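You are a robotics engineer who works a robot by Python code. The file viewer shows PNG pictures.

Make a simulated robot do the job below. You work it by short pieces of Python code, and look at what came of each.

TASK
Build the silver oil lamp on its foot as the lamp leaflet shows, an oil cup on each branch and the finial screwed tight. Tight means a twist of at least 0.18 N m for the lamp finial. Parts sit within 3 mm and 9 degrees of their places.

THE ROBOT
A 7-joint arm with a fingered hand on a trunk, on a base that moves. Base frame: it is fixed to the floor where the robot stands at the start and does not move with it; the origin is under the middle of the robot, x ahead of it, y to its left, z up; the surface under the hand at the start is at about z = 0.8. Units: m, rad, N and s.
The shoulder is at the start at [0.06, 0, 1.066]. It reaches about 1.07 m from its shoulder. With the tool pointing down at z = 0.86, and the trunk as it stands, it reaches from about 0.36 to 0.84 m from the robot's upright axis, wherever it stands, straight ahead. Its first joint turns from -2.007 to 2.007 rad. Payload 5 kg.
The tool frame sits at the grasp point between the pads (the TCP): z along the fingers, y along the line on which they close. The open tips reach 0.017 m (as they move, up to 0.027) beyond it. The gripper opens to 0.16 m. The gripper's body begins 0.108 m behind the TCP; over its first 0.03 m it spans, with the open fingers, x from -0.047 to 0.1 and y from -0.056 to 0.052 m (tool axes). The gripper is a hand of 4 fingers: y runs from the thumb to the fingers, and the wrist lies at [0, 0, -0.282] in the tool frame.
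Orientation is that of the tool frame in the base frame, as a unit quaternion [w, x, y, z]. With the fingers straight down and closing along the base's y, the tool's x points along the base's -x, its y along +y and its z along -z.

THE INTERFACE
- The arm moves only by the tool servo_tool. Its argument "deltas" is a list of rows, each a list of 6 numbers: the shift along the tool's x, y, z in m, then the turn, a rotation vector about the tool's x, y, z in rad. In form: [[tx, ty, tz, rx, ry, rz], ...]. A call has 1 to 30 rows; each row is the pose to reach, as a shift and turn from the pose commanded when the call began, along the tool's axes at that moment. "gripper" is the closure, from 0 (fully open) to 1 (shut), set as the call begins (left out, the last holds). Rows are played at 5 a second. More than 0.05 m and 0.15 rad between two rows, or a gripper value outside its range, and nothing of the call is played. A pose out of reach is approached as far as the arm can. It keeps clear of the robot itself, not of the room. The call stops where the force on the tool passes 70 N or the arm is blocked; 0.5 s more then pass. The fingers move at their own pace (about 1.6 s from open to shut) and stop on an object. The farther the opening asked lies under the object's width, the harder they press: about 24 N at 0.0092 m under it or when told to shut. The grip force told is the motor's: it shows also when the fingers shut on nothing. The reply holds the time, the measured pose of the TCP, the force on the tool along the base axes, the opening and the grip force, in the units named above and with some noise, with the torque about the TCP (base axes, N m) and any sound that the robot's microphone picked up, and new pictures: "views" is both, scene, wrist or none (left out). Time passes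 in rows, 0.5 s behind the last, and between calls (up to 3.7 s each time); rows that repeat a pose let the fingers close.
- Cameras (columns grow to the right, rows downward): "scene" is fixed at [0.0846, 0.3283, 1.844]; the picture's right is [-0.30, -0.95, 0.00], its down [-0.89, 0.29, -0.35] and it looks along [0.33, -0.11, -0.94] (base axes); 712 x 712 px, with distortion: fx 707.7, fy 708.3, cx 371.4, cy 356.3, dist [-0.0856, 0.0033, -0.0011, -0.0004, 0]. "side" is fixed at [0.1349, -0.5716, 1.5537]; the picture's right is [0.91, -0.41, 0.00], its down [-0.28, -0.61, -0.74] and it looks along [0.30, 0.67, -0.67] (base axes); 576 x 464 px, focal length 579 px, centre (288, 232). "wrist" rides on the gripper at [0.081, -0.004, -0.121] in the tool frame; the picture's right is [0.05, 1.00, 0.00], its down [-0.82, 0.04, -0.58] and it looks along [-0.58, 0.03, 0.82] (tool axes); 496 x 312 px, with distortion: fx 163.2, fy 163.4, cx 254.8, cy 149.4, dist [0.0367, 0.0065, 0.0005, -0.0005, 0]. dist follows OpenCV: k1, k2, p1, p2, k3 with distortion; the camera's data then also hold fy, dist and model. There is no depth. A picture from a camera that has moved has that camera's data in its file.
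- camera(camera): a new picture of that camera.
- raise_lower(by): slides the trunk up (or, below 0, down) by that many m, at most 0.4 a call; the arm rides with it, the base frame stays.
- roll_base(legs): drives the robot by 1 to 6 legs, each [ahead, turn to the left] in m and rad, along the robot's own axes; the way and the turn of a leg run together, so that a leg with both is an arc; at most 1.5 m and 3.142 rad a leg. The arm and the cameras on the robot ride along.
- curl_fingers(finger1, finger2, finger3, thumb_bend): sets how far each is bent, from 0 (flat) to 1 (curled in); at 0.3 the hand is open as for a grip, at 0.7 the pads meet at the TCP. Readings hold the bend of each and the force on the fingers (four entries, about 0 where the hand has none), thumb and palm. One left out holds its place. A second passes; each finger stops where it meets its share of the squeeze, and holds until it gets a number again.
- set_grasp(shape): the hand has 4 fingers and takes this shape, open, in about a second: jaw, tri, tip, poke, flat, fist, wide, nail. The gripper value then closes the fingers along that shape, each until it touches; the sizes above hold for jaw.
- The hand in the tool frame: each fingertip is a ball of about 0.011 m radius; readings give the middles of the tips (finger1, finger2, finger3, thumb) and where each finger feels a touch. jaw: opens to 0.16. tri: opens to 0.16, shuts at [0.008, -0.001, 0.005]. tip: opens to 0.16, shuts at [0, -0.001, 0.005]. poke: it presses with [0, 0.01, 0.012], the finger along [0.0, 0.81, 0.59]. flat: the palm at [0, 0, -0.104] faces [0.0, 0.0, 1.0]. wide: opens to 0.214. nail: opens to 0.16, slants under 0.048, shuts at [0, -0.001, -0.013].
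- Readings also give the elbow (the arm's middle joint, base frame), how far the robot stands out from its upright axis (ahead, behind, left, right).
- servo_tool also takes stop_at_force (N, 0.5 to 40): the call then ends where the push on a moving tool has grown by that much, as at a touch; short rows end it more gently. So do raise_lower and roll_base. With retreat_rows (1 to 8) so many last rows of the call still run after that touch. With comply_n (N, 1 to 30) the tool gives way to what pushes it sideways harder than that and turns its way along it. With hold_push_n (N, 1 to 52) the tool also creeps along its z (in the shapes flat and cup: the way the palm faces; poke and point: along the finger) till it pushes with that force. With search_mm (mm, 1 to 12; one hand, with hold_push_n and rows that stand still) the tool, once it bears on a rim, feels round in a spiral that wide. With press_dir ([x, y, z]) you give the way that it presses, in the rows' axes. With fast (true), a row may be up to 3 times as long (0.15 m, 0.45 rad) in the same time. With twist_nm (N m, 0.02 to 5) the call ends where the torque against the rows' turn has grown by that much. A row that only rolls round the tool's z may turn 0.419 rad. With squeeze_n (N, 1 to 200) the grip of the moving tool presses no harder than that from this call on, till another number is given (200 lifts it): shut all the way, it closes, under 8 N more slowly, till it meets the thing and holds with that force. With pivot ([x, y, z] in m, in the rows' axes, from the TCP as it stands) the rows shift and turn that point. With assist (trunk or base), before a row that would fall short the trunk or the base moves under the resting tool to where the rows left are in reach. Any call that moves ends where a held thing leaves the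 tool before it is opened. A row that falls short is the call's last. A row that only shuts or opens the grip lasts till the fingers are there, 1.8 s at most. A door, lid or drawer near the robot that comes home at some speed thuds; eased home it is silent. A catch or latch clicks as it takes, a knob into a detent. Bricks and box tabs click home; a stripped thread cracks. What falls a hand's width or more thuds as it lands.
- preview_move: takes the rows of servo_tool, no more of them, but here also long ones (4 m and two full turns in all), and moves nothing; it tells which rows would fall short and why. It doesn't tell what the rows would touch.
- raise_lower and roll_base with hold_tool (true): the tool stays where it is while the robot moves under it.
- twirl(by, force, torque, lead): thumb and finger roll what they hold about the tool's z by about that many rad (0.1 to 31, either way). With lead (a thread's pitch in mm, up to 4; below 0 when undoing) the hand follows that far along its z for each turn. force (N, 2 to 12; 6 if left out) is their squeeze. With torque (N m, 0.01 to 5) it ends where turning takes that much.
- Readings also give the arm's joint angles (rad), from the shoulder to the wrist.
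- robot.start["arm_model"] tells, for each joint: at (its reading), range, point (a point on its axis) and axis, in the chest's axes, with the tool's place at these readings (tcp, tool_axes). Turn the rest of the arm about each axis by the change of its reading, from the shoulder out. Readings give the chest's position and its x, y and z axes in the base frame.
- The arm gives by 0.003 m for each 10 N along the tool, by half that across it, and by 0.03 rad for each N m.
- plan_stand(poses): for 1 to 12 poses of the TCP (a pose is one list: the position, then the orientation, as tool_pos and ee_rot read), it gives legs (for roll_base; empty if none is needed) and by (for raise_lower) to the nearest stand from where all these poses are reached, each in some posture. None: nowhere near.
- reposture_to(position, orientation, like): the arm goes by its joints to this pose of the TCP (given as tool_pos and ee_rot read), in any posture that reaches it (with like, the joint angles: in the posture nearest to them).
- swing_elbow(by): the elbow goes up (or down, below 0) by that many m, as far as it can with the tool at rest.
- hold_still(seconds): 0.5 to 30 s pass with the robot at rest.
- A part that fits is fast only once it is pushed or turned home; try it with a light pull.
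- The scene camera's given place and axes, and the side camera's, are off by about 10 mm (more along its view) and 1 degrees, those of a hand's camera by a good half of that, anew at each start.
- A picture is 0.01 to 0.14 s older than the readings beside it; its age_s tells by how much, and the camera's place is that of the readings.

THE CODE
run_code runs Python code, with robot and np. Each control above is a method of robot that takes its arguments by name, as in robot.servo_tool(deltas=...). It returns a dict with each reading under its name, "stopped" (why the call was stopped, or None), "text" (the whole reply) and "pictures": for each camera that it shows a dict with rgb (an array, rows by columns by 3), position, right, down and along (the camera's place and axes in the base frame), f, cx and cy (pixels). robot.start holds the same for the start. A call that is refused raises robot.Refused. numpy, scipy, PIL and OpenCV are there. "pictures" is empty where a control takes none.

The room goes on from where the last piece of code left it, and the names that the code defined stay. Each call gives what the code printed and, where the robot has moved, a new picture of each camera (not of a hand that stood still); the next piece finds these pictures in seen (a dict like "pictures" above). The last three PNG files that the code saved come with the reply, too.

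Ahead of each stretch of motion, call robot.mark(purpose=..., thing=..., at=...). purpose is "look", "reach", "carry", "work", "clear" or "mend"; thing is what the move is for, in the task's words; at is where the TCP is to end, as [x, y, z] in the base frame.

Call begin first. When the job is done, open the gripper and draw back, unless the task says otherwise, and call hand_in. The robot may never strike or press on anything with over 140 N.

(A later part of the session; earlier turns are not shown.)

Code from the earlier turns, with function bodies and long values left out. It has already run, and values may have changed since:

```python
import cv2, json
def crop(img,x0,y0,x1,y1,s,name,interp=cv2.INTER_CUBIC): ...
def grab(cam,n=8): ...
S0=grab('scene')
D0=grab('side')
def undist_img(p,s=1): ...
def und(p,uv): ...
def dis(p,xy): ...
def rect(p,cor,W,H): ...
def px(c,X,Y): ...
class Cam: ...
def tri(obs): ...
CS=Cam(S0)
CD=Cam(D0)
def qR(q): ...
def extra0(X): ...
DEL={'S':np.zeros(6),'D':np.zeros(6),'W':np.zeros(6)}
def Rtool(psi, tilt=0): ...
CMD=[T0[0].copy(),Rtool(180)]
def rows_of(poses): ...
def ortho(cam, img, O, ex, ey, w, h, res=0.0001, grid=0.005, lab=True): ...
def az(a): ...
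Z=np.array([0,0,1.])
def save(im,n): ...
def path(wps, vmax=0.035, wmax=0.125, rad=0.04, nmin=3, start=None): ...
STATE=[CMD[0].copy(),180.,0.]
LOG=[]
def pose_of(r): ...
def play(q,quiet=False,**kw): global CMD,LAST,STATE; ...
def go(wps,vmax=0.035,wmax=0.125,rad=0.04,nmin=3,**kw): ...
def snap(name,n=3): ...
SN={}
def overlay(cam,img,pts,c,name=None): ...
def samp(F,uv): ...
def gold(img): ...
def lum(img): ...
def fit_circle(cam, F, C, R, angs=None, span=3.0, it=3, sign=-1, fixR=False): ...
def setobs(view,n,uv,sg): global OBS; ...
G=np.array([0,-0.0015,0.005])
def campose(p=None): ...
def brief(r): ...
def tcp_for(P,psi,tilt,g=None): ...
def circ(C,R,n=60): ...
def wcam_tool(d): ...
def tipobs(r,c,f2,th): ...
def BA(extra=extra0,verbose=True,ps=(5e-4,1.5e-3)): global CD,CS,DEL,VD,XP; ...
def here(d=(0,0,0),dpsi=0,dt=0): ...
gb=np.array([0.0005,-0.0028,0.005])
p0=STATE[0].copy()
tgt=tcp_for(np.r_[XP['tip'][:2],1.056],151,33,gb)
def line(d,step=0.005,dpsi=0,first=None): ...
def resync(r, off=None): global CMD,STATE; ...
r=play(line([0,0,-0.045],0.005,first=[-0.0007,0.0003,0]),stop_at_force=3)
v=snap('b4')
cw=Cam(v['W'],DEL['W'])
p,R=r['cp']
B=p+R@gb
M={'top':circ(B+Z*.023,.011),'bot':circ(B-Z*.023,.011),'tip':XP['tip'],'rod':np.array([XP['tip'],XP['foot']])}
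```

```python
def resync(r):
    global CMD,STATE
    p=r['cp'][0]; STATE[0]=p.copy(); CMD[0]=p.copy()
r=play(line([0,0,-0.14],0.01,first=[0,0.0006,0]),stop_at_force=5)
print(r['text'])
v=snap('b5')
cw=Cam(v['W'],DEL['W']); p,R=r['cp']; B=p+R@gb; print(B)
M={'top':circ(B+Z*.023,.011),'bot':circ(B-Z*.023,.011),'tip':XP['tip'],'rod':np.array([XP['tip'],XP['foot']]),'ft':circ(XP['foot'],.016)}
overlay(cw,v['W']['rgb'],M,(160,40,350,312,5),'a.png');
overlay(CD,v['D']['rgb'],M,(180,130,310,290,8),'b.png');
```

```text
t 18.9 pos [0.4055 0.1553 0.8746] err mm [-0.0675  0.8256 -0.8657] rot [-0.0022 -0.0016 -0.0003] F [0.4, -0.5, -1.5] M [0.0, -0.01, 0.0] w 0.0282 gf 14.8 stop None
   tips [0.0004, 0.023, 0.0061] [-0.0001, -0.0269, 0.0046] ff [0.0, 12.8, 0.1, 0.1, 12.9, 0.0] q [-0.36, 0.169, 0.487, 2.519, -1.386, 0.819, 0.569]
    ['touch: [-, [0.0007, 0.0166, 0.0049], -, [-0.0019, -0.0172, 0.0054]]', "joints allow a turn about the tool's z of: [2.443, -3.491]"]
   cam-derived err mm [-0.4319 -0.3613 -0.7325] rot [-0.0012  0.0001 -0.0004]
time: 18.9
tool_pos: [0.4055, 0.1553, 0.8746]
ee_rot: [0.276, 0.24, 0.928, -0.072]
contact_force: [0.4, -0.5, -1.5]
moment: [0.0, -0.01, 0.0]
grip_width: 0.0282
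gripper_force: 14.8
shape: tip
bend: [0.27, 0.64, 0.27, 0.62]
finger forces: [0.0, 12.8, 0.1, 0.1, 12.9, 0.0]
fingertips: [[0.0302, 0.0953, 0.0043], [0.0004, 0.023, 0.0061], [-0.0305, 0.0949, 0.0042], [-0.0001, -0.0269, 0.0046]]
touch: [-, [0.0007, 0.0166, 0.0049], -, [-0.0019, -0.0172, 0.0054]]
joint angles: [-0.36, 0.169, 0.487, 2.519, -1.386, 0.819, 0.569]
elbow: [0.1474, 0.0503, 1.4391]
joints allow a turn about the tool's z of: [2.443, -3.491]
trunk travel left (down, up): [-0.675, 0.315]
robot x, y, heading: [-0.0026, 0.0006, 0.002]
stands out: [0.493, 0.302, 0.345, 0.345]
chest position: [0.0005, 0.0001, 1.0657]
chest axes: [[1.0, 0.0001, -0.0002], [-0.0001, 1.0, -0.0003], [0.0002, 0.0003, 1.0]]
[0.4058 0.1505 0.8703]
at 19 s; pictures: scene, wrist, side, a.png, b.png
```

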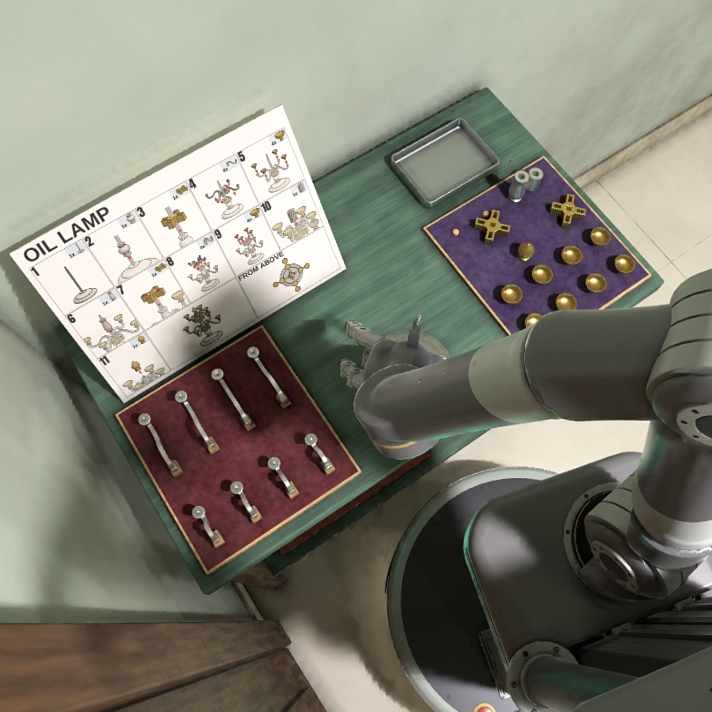

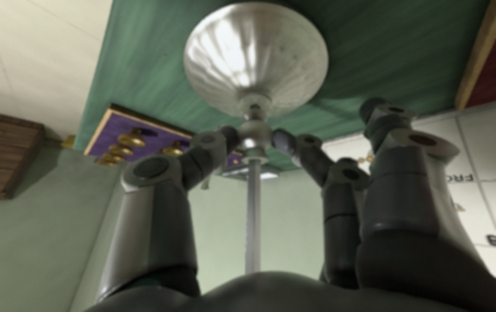

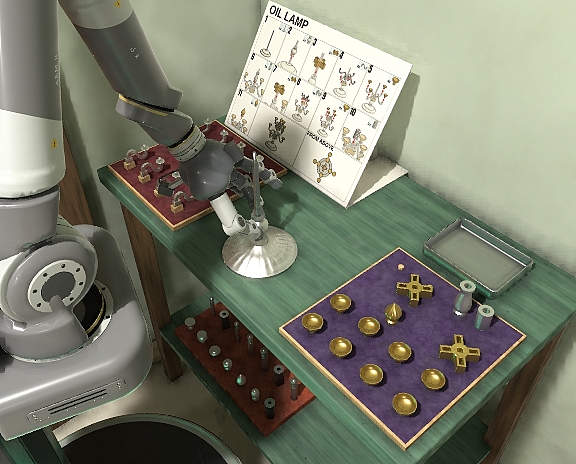

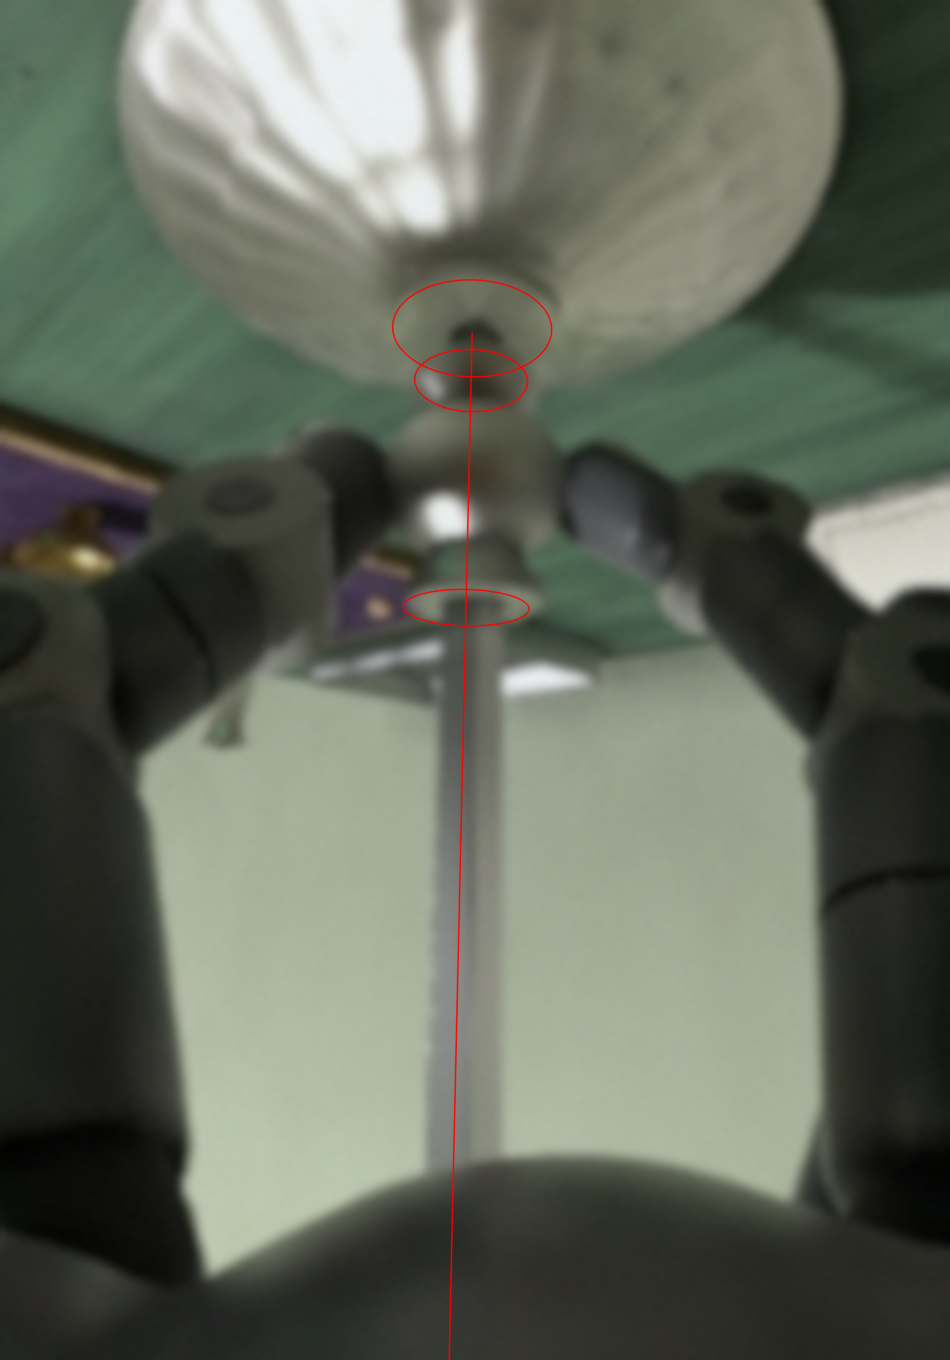

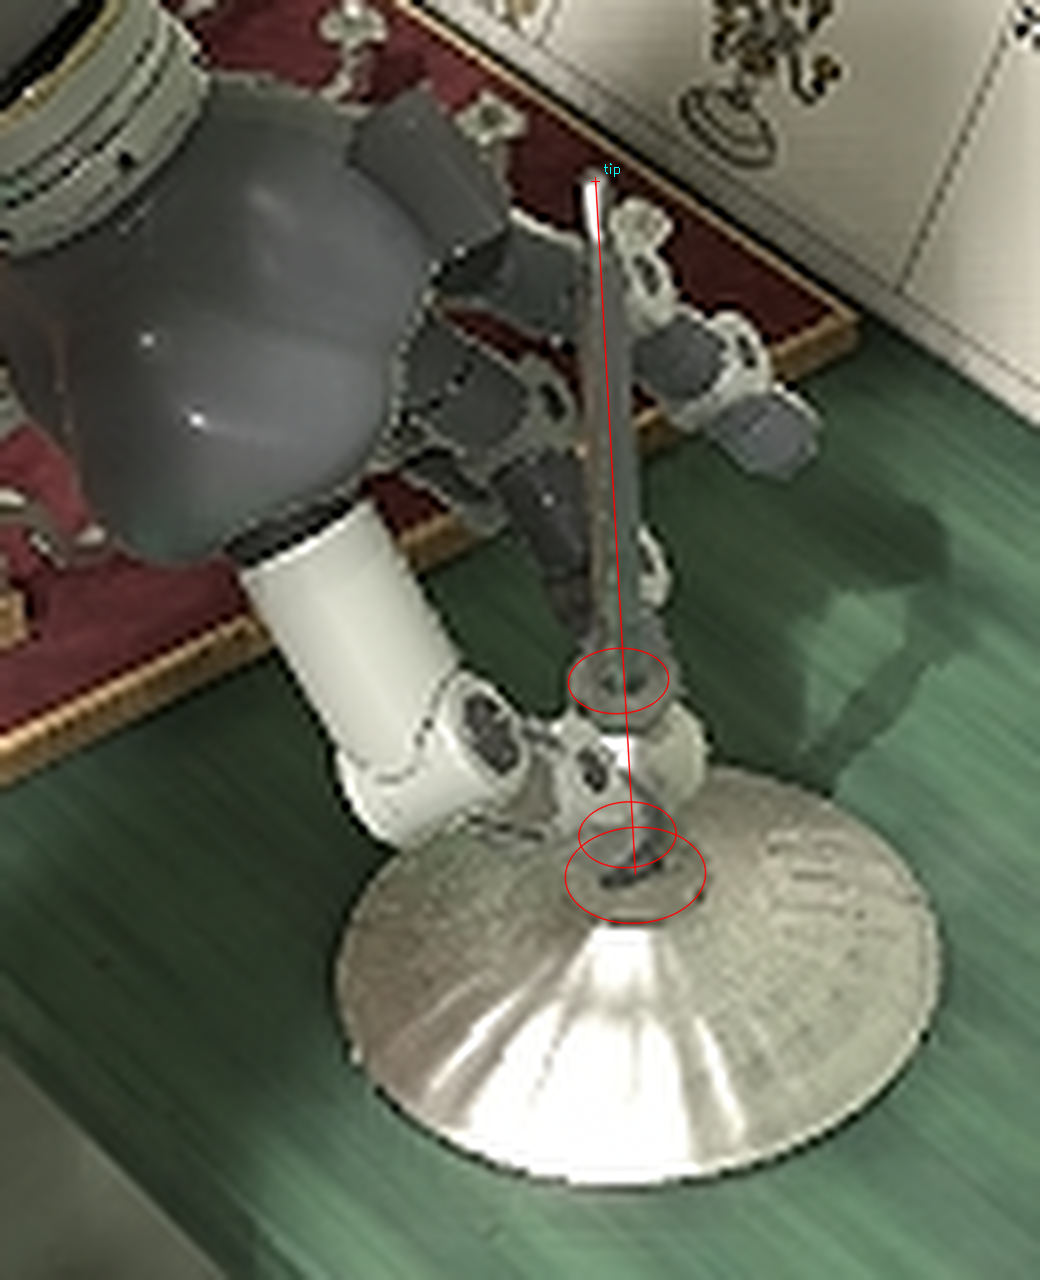

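```python
for r_ in LOG: print(r_['time'],r_['bend'],r_['fingertips'][0])
r=play(line([0,0,-0.017],0.003),stop_at_force=4)
p,R=r['cp']; print(p+R@gb, r['bend'])
v=snap('b6')
```

```text
3.2 [0.01, 0.55, 0.01, 0.53] [0.0305, 0.1252, -0.015]
5.6 [0.07, 0.58, 0.07, 0.57] [0.0304, 0.1175, -0.0074]
6.9 [0.07, 0.64, 0.07, 0.62] [0.0301, 0.1173, -0.0088]
10.8 [0.22, 0.64, 0.27, 0.62] [0.0304, 0.1014, 0.0022]
13.0 [0.22, 0.64, 0.27, 0.62] [0.0304, 0.1014, 0.0022]
18.9 [0.27, 0.64, 0.27, 0.62] [0.0302, 0.0953, 0.0043]
t 20.7 pos [0.4055 0.1548 0.8637] err mm [-0.0675  0.3256  5.2343] rot [-0.0009 -0.002   0.0021] F [0.4, -0.1, -2.0] M [-0.02, 0.02, 0.0] w 0.0281 gf 14.3 stop stopped in row 6: the force on the tool changed by as much as was asked; the commanded pose now lies on the row's line, as far along as the tool got
   tips [0.0004, 0.023, 0.0061] [-0.0001, -0.0269, 0.0046] ff [0.0, 13.0, 0.0, 0.0, 12.8, 0.0] q [-0.368, 0.206, 0.476, 2.524, -1.442, 0.815, 0.63]
    ['touch: [-, [0.0011, 0.016, 0.0049], -, [-0.0017, -0.0168, 0.0058]]', "joints allow a turn about the tool's z of: [2.269, -3.665]", "stopped in row 6: the force on the tool changed by as much as was asked; the commanded pose now lies on the row's line, as far along as the tool got"]
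   cam-derived err mm [-0.6779 -0.9338  5.4589] rot [-0.0017 -0.0013 -0.0008]
[0.4055 0.15   0.8595] [0.27, 0.64, 0.27, 0.63]
at 21 s; pictures: scene, wrist, side
```

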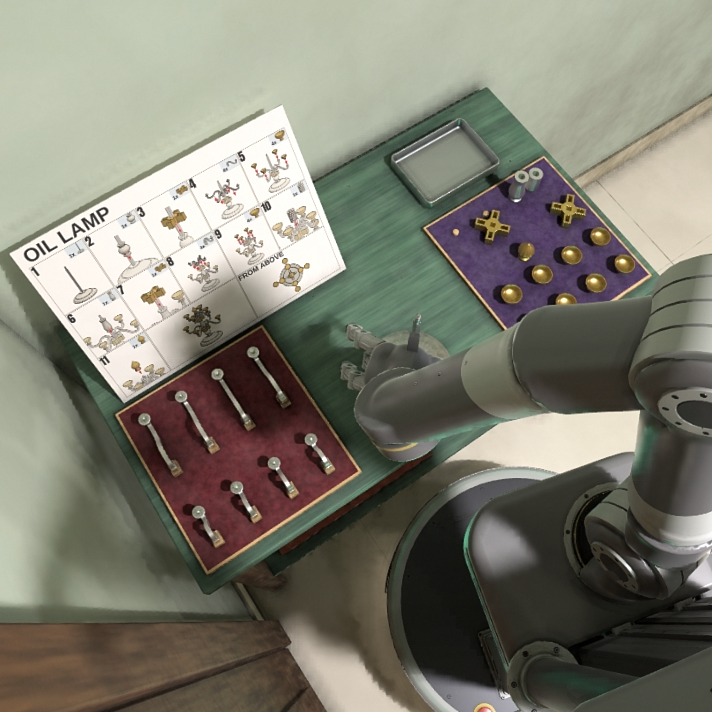

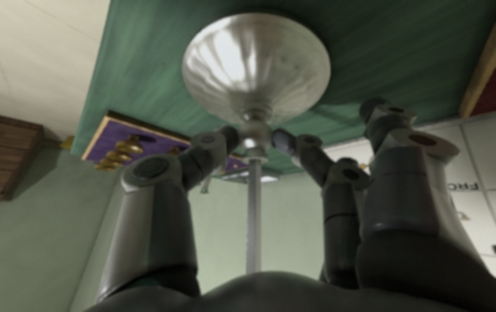

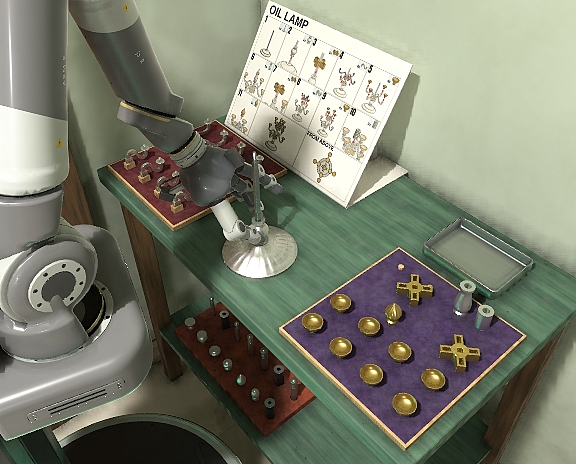

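```python
def resync(r,d=(0,0,1)):
    global CMD,STATE
    d=np.asarray(d,float); d/=np.linalg.norm(d); p=STATE[0]+d*((r['cp'][0]-STATE[0])@d); STATE[0]=p.copy(); CMD[0]=p.copy()
resync(r)
import matplotlib; matplotlib.use('Agg'); import matplotlib.pyplot as plt
def rodprof(cam,img,z0,z1):
    vv=cam.t-XP['tip']; a_=np.degrees(np.arctan2(vv[1],vv[0])); ex=az(a_+90)
    s=np.linspace(-.012,.012,241); zs=np.linspace(z0,z1,60)
    X=np.r_[XP['tip'][:2],0]+s[None,:,None]*ex+zs[:,None,None]*Z
    uv=cam.proj(X); return a_,s*1e3,np.stack([samp(img[...,k].astype(float),uv).mean(0) for k in range(3)],1)
fig,ax=plt.subplots(3,3,figsize=(16,12)); ax=ax.ravel()
L_=[(Cam(SN['b5']['W'],DEL['W']),SN['b5']['W'],.925,.955),(Cam(SN['b6']['W'],DEL['W']),SN['b6']['W'],.92,.95),(Cam(SN['b6']['W'],DEL['W']),SN['b6']['W'],.90,.92),(Cam(SN['b4']['W'],DEL['W']),SN['b4']['W'],.94,.975),(Cam(SN['b3']['W'],DEL['W']),SN['b3']['W'],.97,1.0),(CS,S0,.89,.95),(CS,S0,.97,1.0),(CD,D0,.88,.95),(CD,D0,.97,1.0)]
for a_,(cam,p,z0,z1) in zip(ax,L_):
    azm,s,pr=rodprof(cam,p['rgb'],z0,z1)
    for k,cc in enumerate('rgb'): a_.plot(s,pr[:,k],cc)
    a_.set_title('az %.1f z %.3f-%.3f'%(azm,z0,z1)); a_.set_xticks(range(-12,13,2)); a_.grid()
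plt.tight_layout(); plt.savefig('a.png',dpi=95); plt.close()
```

```text
Traceback (most recent call last):
  File "code20", line 6, in <module>
    import matplotlib; matplotlib.use('Agg'); import matplotlib.pyplot as plt
    ^^^^^^^^^^^^^^^^^
ModuleNotFoundError: No module named 'matplotlib'
at 21 s; pictures: none, as the robot has not moved
```

```python
def rodprof(cam,img,z0,z1):
    vv=cam.t-XP['tip']; a_=np.degrees(np.arctan2(vv[1],vv[0])); ex=az(a_+90)
    s=np.linspace(-.012,.012,241); zs=np.linspace(z0,z1,60)
    X=np.r_[XP['tip'][:2],0]+s[None,:,None]*ex+zs[:,None,None]*Z
    uv=cam.proj(X); return a_,s*1e3,np.stack([samp(img[...,k].astype(float),uv).mean(0) for k in range(3)],1)
def plot(s,pr,title,W=500,H=380):
    o=np.full((H,W,3),255,np.uint8); lo,hi=pr.min(),pr.max()
    X=(s-s[0])/(s[-1]-s[0])*(W-1)
    for k in range(int(np.ceil(s[0])),int(s[-1])+1):
        x=int((k-s[0])/(s[-1]-s[0])*(W-1)); cv2.line(o,(x,0),(x,H),(215,215,215) if k else (120,120,120),1)
        if k%2==0: cv2.putText(o,str(k),(x-6,H-4),0,.4,(0,0,0),1)
    for k in range(pr.shape[1]):
        Y=H-20-(pr[:,k]-lo)/(hi-lo)*(H-45); cv2.polylines(o,[np.round(np.c_[X,Y]*16).astype(np.int32)],False,[(220,0,0),(0,160,0),(0,0,220)][k],1,cv2.LINE_AA,4)
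    cv2.putText(o,title,(5,15),0,.5,(0,0,0),1); return o
L_=[(Cam(SN['b5']['W'],DEL['W']),SN['b5']['W'],.925,.955),(Cam(SN['b6']['W'],DEL['W']),SN['b6']['W'],.92,.95),(Cam(SN['b6']['W'],DEL['W']),SN['b6']['W'],.90,.92),(Cam(SN['b4']['W'],DEL['W']),SN['b4']['W'],.94,.975),(Cam(SN['b3']['W'],DEL['W']),SN['b3']['W'],.97,1.0),(CS,S0,.89,.95),(CS,S0,.97,1.0),(CD,D0,.88,.95),(CD,D0,.97,1.0)]
ims=[]
for cam,p,z0,z1 in L_:
    azm,s,pr=rodprof(cam,p['rgb'],z0,z1); ims.append(plot(s,pr,'az %.1f z %.3f-%.3f'%(azm,z0,z1)))
save(np.vstack([np.hstack(ims[i:i+3]) for i in (0,3,6)]),'a.png')
```

```text
at 21 s; pictures: a.png
```

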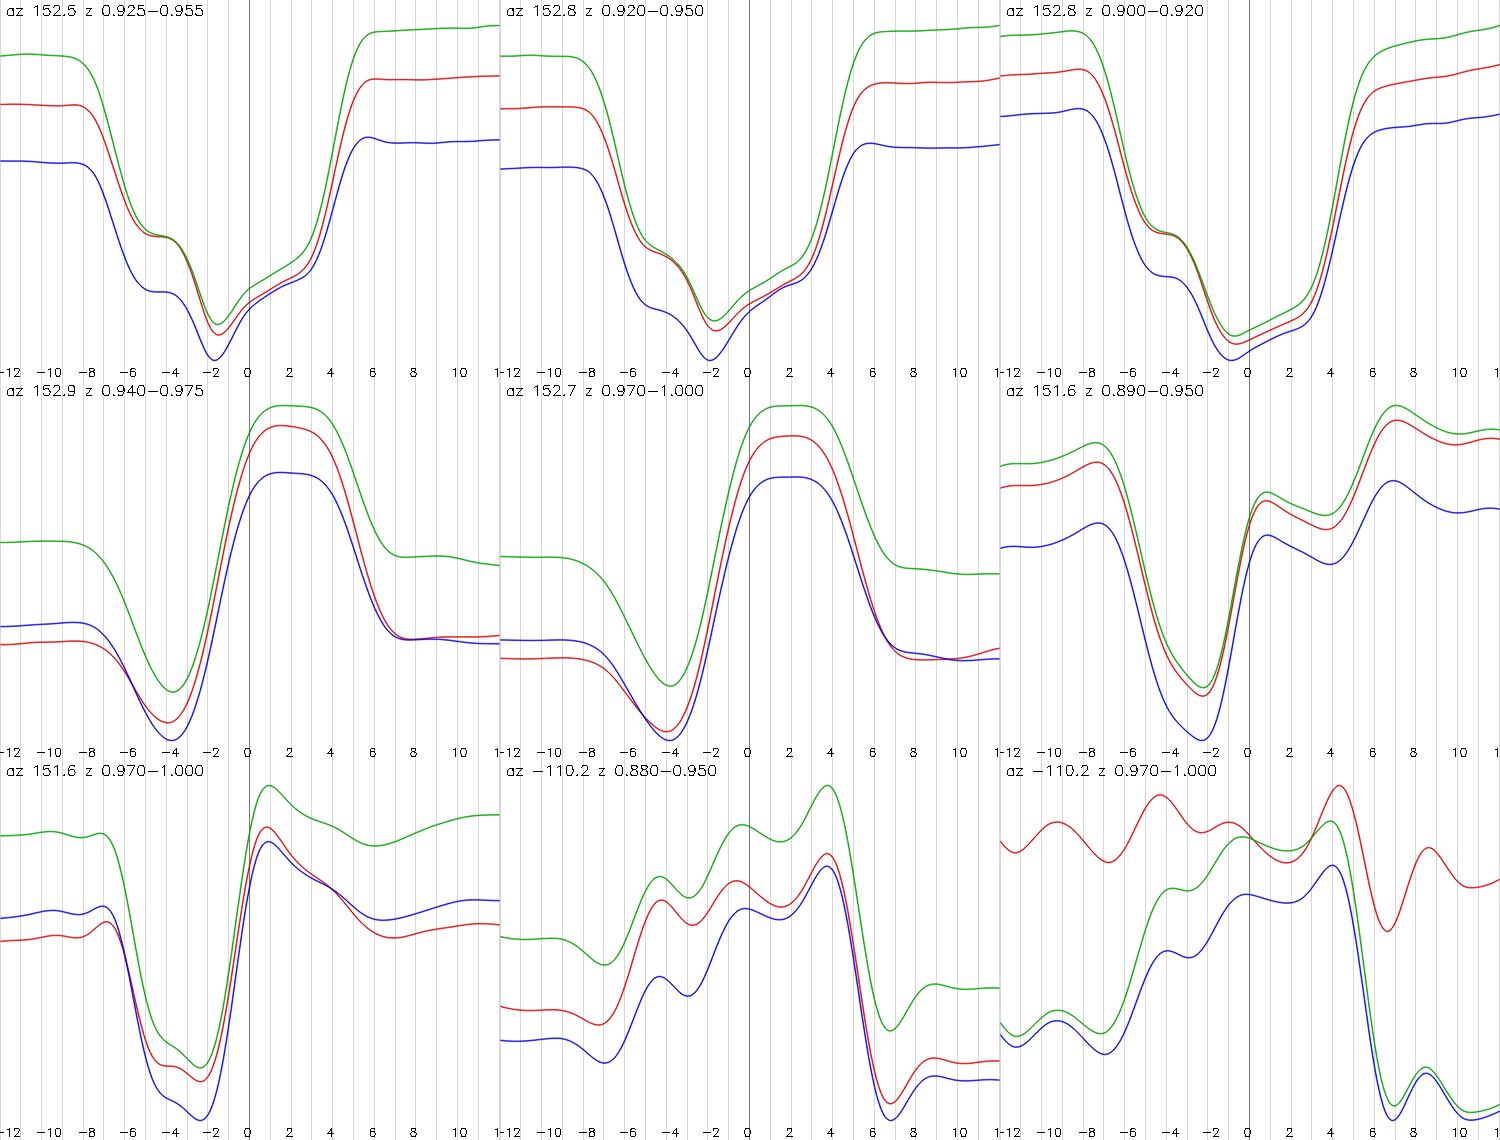

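```python
def seg(a,b,r,n=6): return [np.r_[np.array(a)+(np.array(b)-np.array(a))*t,r] for t in np.linspace(0,1,n)]
def hand_spheres(w):
    h=w/2; S_=[]
    for sg,r_ in((1,.0115),(-1,.0125)):
        tip=np.array([0,sg*(h+r_)-.001,.005]); dj=np.array([0,sg*min(h+.027,.085),-.017]); pj=np.array([0,sg*min(.056+h*.3,.07),-.056]); b=np.array([0,sg*.04,-.105])
        S_+=seg(tip,dj,r_,4)+seg(dj,pj,.015)+seg(pj,b,.016)
    for x in(-.03,.03):
        for tip in([x,.095,.004],[x,.124,-.015]): S_+=seg(tip,[x,.045,-.105],.013,12)
    for x in np.linspace(-.032,.032,5):
        for y in np.linspace(-.038,.038,5):
            for z in(-.122,-.15): S_.append([x,y,z,.018])
    S_+=[[.086,-.004,-.125,.019],[.06,-.004,-.13,.012],[-.05,0,-.16,.015]]
    return np.array(S_)
OBST={'rod':np.array(seg(XP['tip'],XP['foot'],.0055,40))}
def check(q,w,skip=(),extra=None):
    H=hand_spheres(w); out={}
    if extra is not None: H=np.vstack([H,extra])
    q=np.array(q); q=np.vstack([q,(q[1:]+q[:-1])/2])
    for x in q:
        Pw=x[:3]+H[:,:3]@Rtool(x[3],x[4]).T
        for n,O in OBST.items():
            if n in skip: continue
            D=np.linalg.norm(Pw[:,None]-O[None,:,:3],axis=2)-H[:,3:4]-O[None,:,3]; m=D.min()
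            if m<out.get(n,(.03,))[0]: out[n]=(round(float(m),4),np.round(H[np.unravel_index(D.argmin(),D.shape)[0],:3],3).tolist(),np.round(x[:3],3).tolist())
    return out
for n,r_,h in[('vase',.014,.064),('cyl',.012,.038),('fin',.013,.043)]: OBST[n]=np.array(seg(XP[n]-Z*r_*.5,XP[n]-Z*h,r_,6))
for i in range(1,9): OBST['c%d'%i]=np.c_[circ(XP['c%d'%i]-Z*.002,.0145,13),np.full(13,.002)]
p0=STATE[0].copy(); back=az(151)
hov=tcp_for(np.r_[XP['hubA'][:2],0.872],191,30,gb)
q=path([(p0+back*.022+Z*.05,151,33),(np.r_[(p0+back*.025)[:2],1.09],151,33),([0.54,-0.01,1.08],180,30),(hov+Z*.04,191,30),(hov,191,30)],rad=0.06)
q=np.vstack([[here()]*2,q]); print(len(q),check(q,.048))
print(robot.preview_move(deltas=rows_of([(x[:3],Rtool(x[3],x[4])) for x in q]))['text'])
```

```text
24 {'rod': (0.0162, [0.0, -0.038, 0.005], [0.406, 0.154, 0.864]), 'vase': (0.025, [0.0, -0.038, 0.005], [0.597, -0.063, 0.877])}
every row is in reach
fingertips at the last pose, as now bent (base frame): [[0.556, 0.026, 0.856], [0.596, -0.04, 0.87], [0.607, 0.036, 0.887], [0.604, -0.089, 0.872]]
at 21 s; pictures: scene, wrist, side
```

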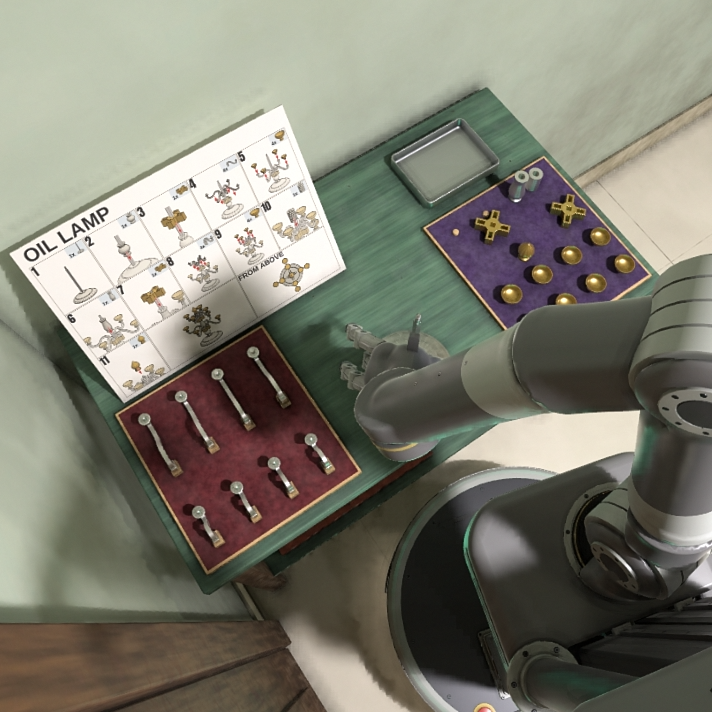

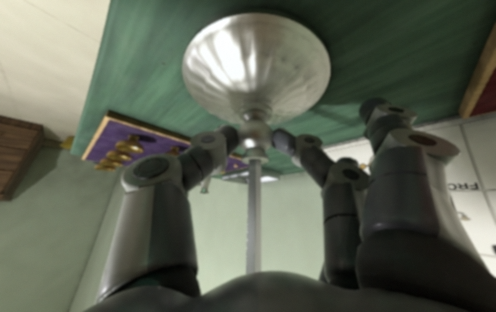

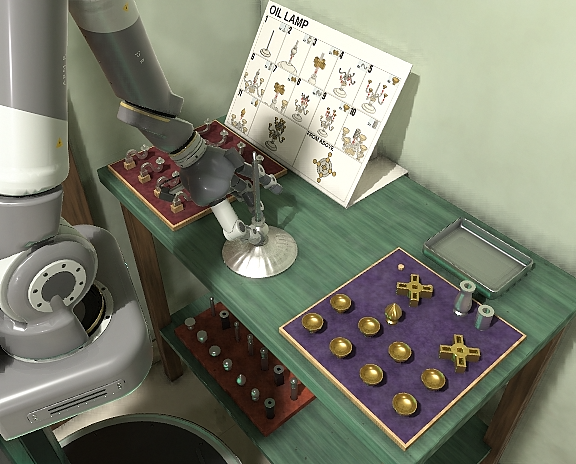

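```python
top=np.r_[(p0+back*.02)[:2],1.08]
robot.mark(purpose='clear',thing='ball spacer',at=list(map(float,top)))
q=np.vstack([[here()]*2,path([(p0+back*.02+Z*.05,151,33),(top,151,33)],rad=0.05)])
r=play(q,gripper=0.70); v=snap('b7')
q=path([([0.54,-0.01,1.075],180,30),(hov+Z*.04,191,30),(hov,191,30)],rad=0.08); print(check(q,.048))
robot.mark(purpose='reach',thing='lower hub',at=[0.597,-0.063,0.832])
r=play(q); v=snap('h0')
def hubmodel(C,yaw):
    M={}; 
    for k in range(4):
        u=az(yaw+90*k); w=az(yaw+90*k+90)
        M['a%d'%k]=C+np.array([u*.011+w*.0065,u*.029+w*.0065,u*.029-w*.0065,u*.011-w*.0065])
        M['s%d'%k]=C+np.array([u*.013+w*.0035,u*.026+w*.0035,u*.026-w*.0035,u*.013-w*.0035,u*.013+w*.0035])
    return M
cw=Cam(v['W'],DEL['W'])
overlay(cw,v['W']['rgb'],{**hubmodel(XP['hubA'],-34),**{k:XP[k] for k in['peg','pm1','vase','cyl','fin','hubB','c1','c2','c3']}},(130,0,370,160,6),'a.png');
crop(v['D']['rgb'],215,140,305,290,8,'b.png',cv2.INTER_LANCZOS4)
```

```text
t 24.2 pos [0.388  0.164  1.0786] err mm [-0.0751 -0.1706 -1.4   ] rot [ 0.0001 -0.0003  0.0001] F [0.5, -0.3, -0.4] M [0.0, 0.06, 0.01] w 0.0474 gf 0.1 stop None
   tips [0.0009, 0.035, 0.0075] [-0.0002, -0.0366, 0.0036] ff [0.0, 0.0, 0.1, 0.0, 0.0, 0.1] q [-0.415, -0.293, 0.398, 2.288, -0.855, 1.208, -0.34]
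    ["joints allow a turn about the tool's z of: [0.0, -2.793]"]
   cam-derived err mm [ 0.6699 -1.1845 -0.8166] rot [-0.0022 -0.0007  0.0006]
{'vase': (0.025, [0.0, -0.038, 0.005], [0.597, -0.063, 0.877])}
t 25.8 pos [0.4223 0.1292 1.0756] err mm [-174.865   192.3628  199.0199] rot [-0.0075 -0.0373 -0.5869] F [0.3, 0.2, 0.1] M [0.0, -0.03, -0.05] w 0.0474 gf 0.0 stop None
   tips [0.0009, 0.035, 0.0075] [-0.0002, -0.0366, 0.0036] ff [0.0, 0.0, 0.0, 0.0, 0.0, 0.0] q [-0.627, -0.311, 0.054, 2.321, -0.895, 1.098, -0.478]
    ['out of reach, approached as far as the arm can: row 3 (row 3: joint 2 at its end (1 is at the shoulder); short by 0.011 m and 0.017 rad)', "joints allow a turn about the tool's z of: [3.491, -2.443]"]
   cam-derived err mm [-174.3355  190.7921  200.2155] rot [-0.0109 -0.0382 -0.5871]
at 26 s; pictures: scene, wrist, side, a.png, b.png
```

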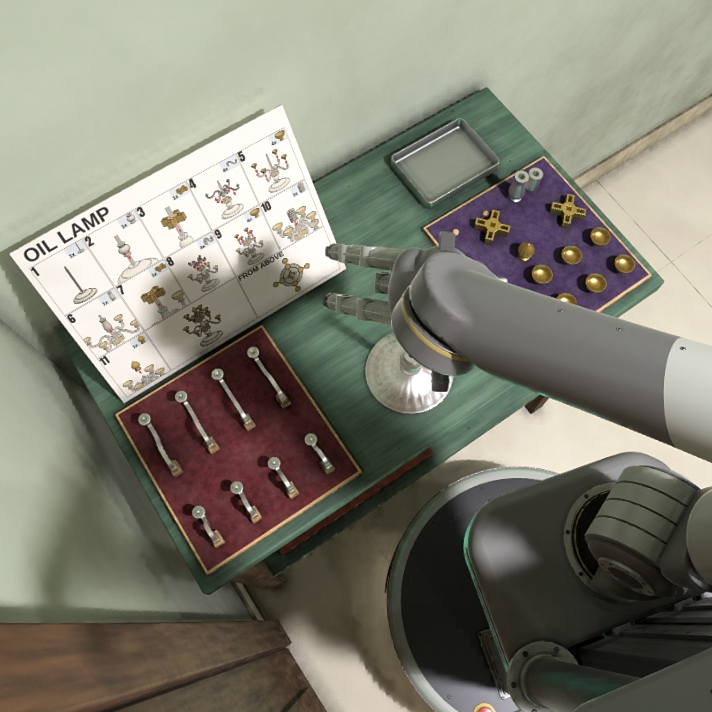

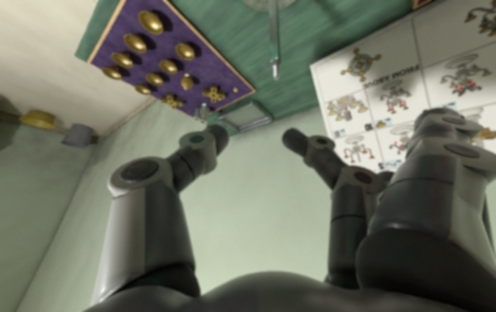

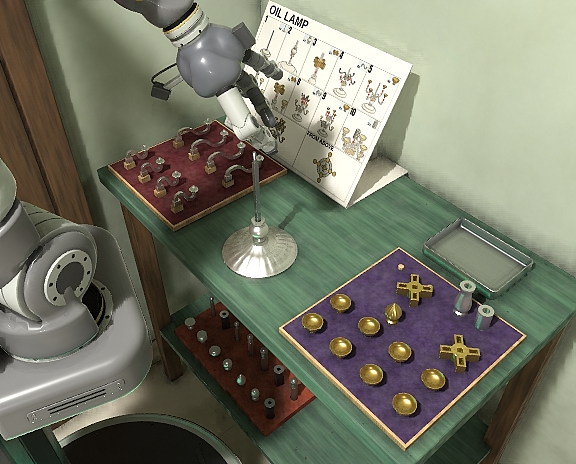

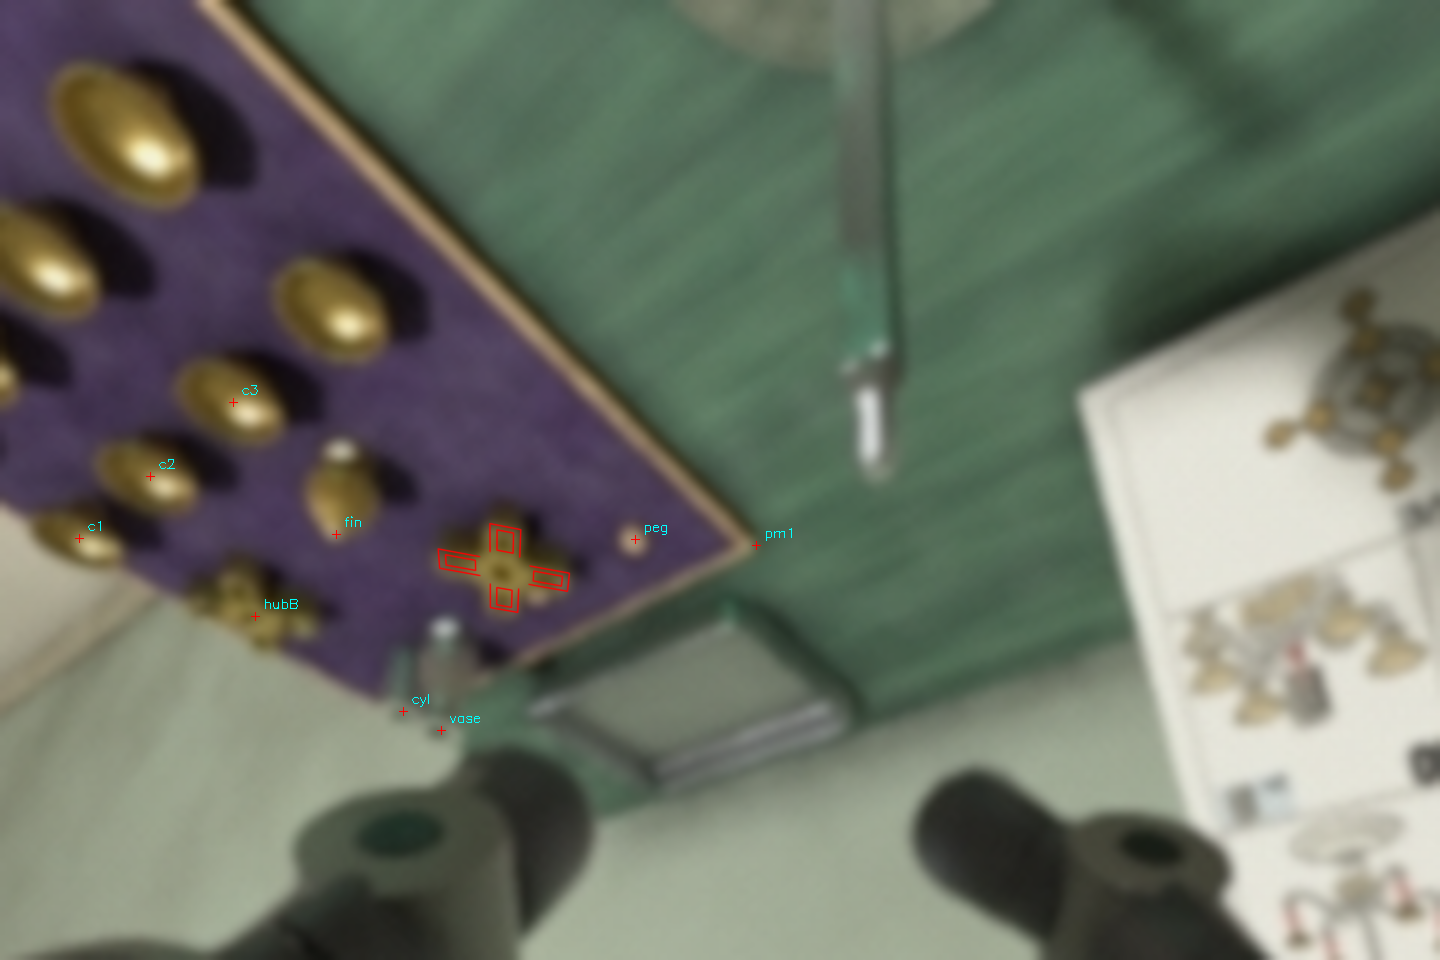

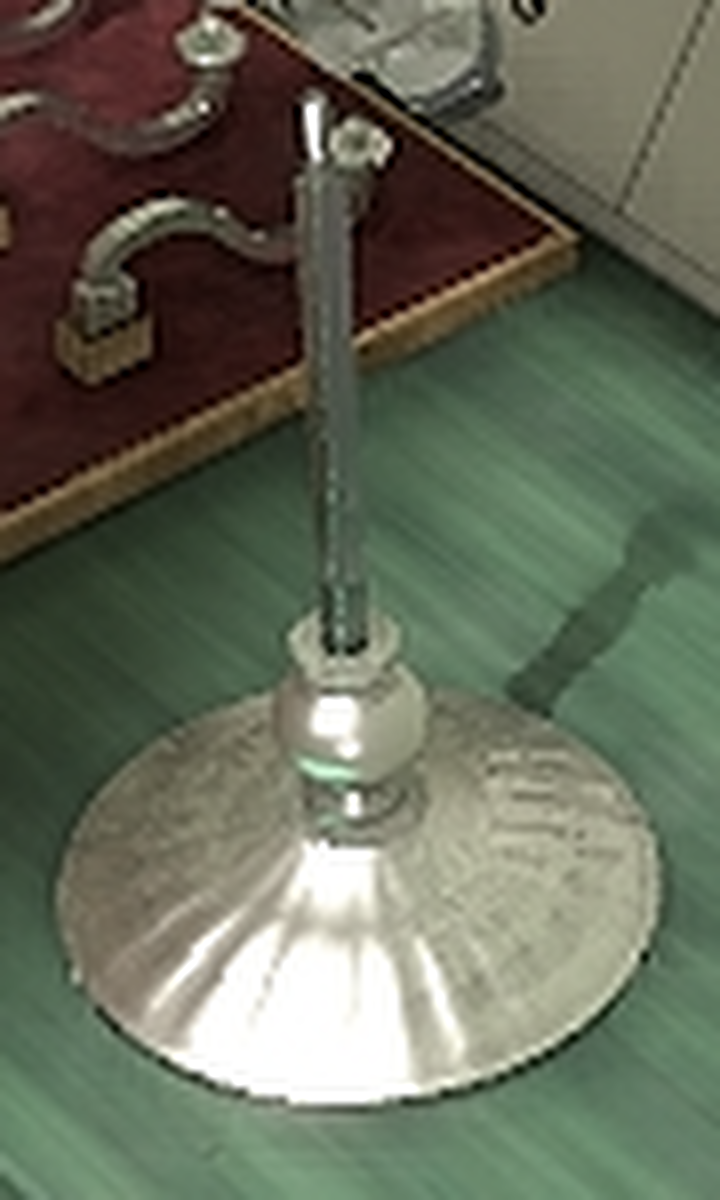

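```python
def psitilt(R,near):
    y=R[:,1]; psi=np.degrees(np.arctan2(y[1],y[0]))+90; psi+=360*np.round((near-psi)/360)
    x=az(psi); return psi,np.degrees(np.arctan2(-R[:,2]@x,-R[2,2]))
def fullsync(r):
    global CMD,STATE
    p,R=r['cp']; CMD=[p.copy(),R.copy()]; STATE=[p.copy(),*psitilt(R,STATE[1])]
fullsync(r); print(STATE)
def prev(q):
    t=robot.preview_move(deltas=rows_of([(x[:3],Rtool(x[3],x[4])) for x in q]))['text'].split('\n')[0]
    return t
def safe(q,w,skip=(),extra=None,lim=0.003,**kw):
    t=prev(q); c=check(q,w,skip,extra)
    print(len(q),'rows;',t,c)
    assert t.startswith('every row'), 'reach'
    assert all(x[0]>lim for x in c.values()), 'clearance'
    return play(q,**kw)
q=path([([0.52,0.04,1.045],170,30),(hov+Z*.04,191,30),(hov,191,30)],rad=0.08)
r=safe(q,.048); v=snap('h1')
cw=Cam(v['W'],DEL['W'])
overlay(cw,v['W']['rgb'],{**hubmodel(XP['hubA'],-34),**{k:XP[k] for k in['peg','pm1','pm2','vase','cyl','fin','hubB','c1','c2','c3']}},(70,0,370,180,5),'a.png');
```

```text
[array([0.4228, 0.1276, 1.0768]), np.float64(157.3521784093267), np.float64(32.209076781375146)]
13 rows; every row is in reach {'vase': (0.025, [0.0, -0.038, 0.005], [0.597, -0.063, 0.877])}
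t 29.7 pos [ 0.5959 -0.0635  0.8735] err mm [-1.265  -0.3372 -3.0801] rot [ 0.0008 -0.0009 -0.0009] F [1.0, 0.1, -0.2] M [0.02, 0.04, -0.03] w 0.0475 gf 0.0 stop None
   tips [0.0009, 0.035, 0.0075] [-0.0002, -0.0366, 0.0036] ff [0.0, 0.1, 0.0, 0.1, 0.0, 0.0] q [0.328, 0.311, 0.115, 2.239, 0.935, 0.232, -2.99]
    ["joints allow a turn about the tool's z of: [6.283, -2.094]"]
   cam-derived err mm [-0.5609 -1.0355 -3.5548] rot [-0.0035 -0.0007 -0.0013]
at 30 s; pictures: scene, wrist, side, a.png
```

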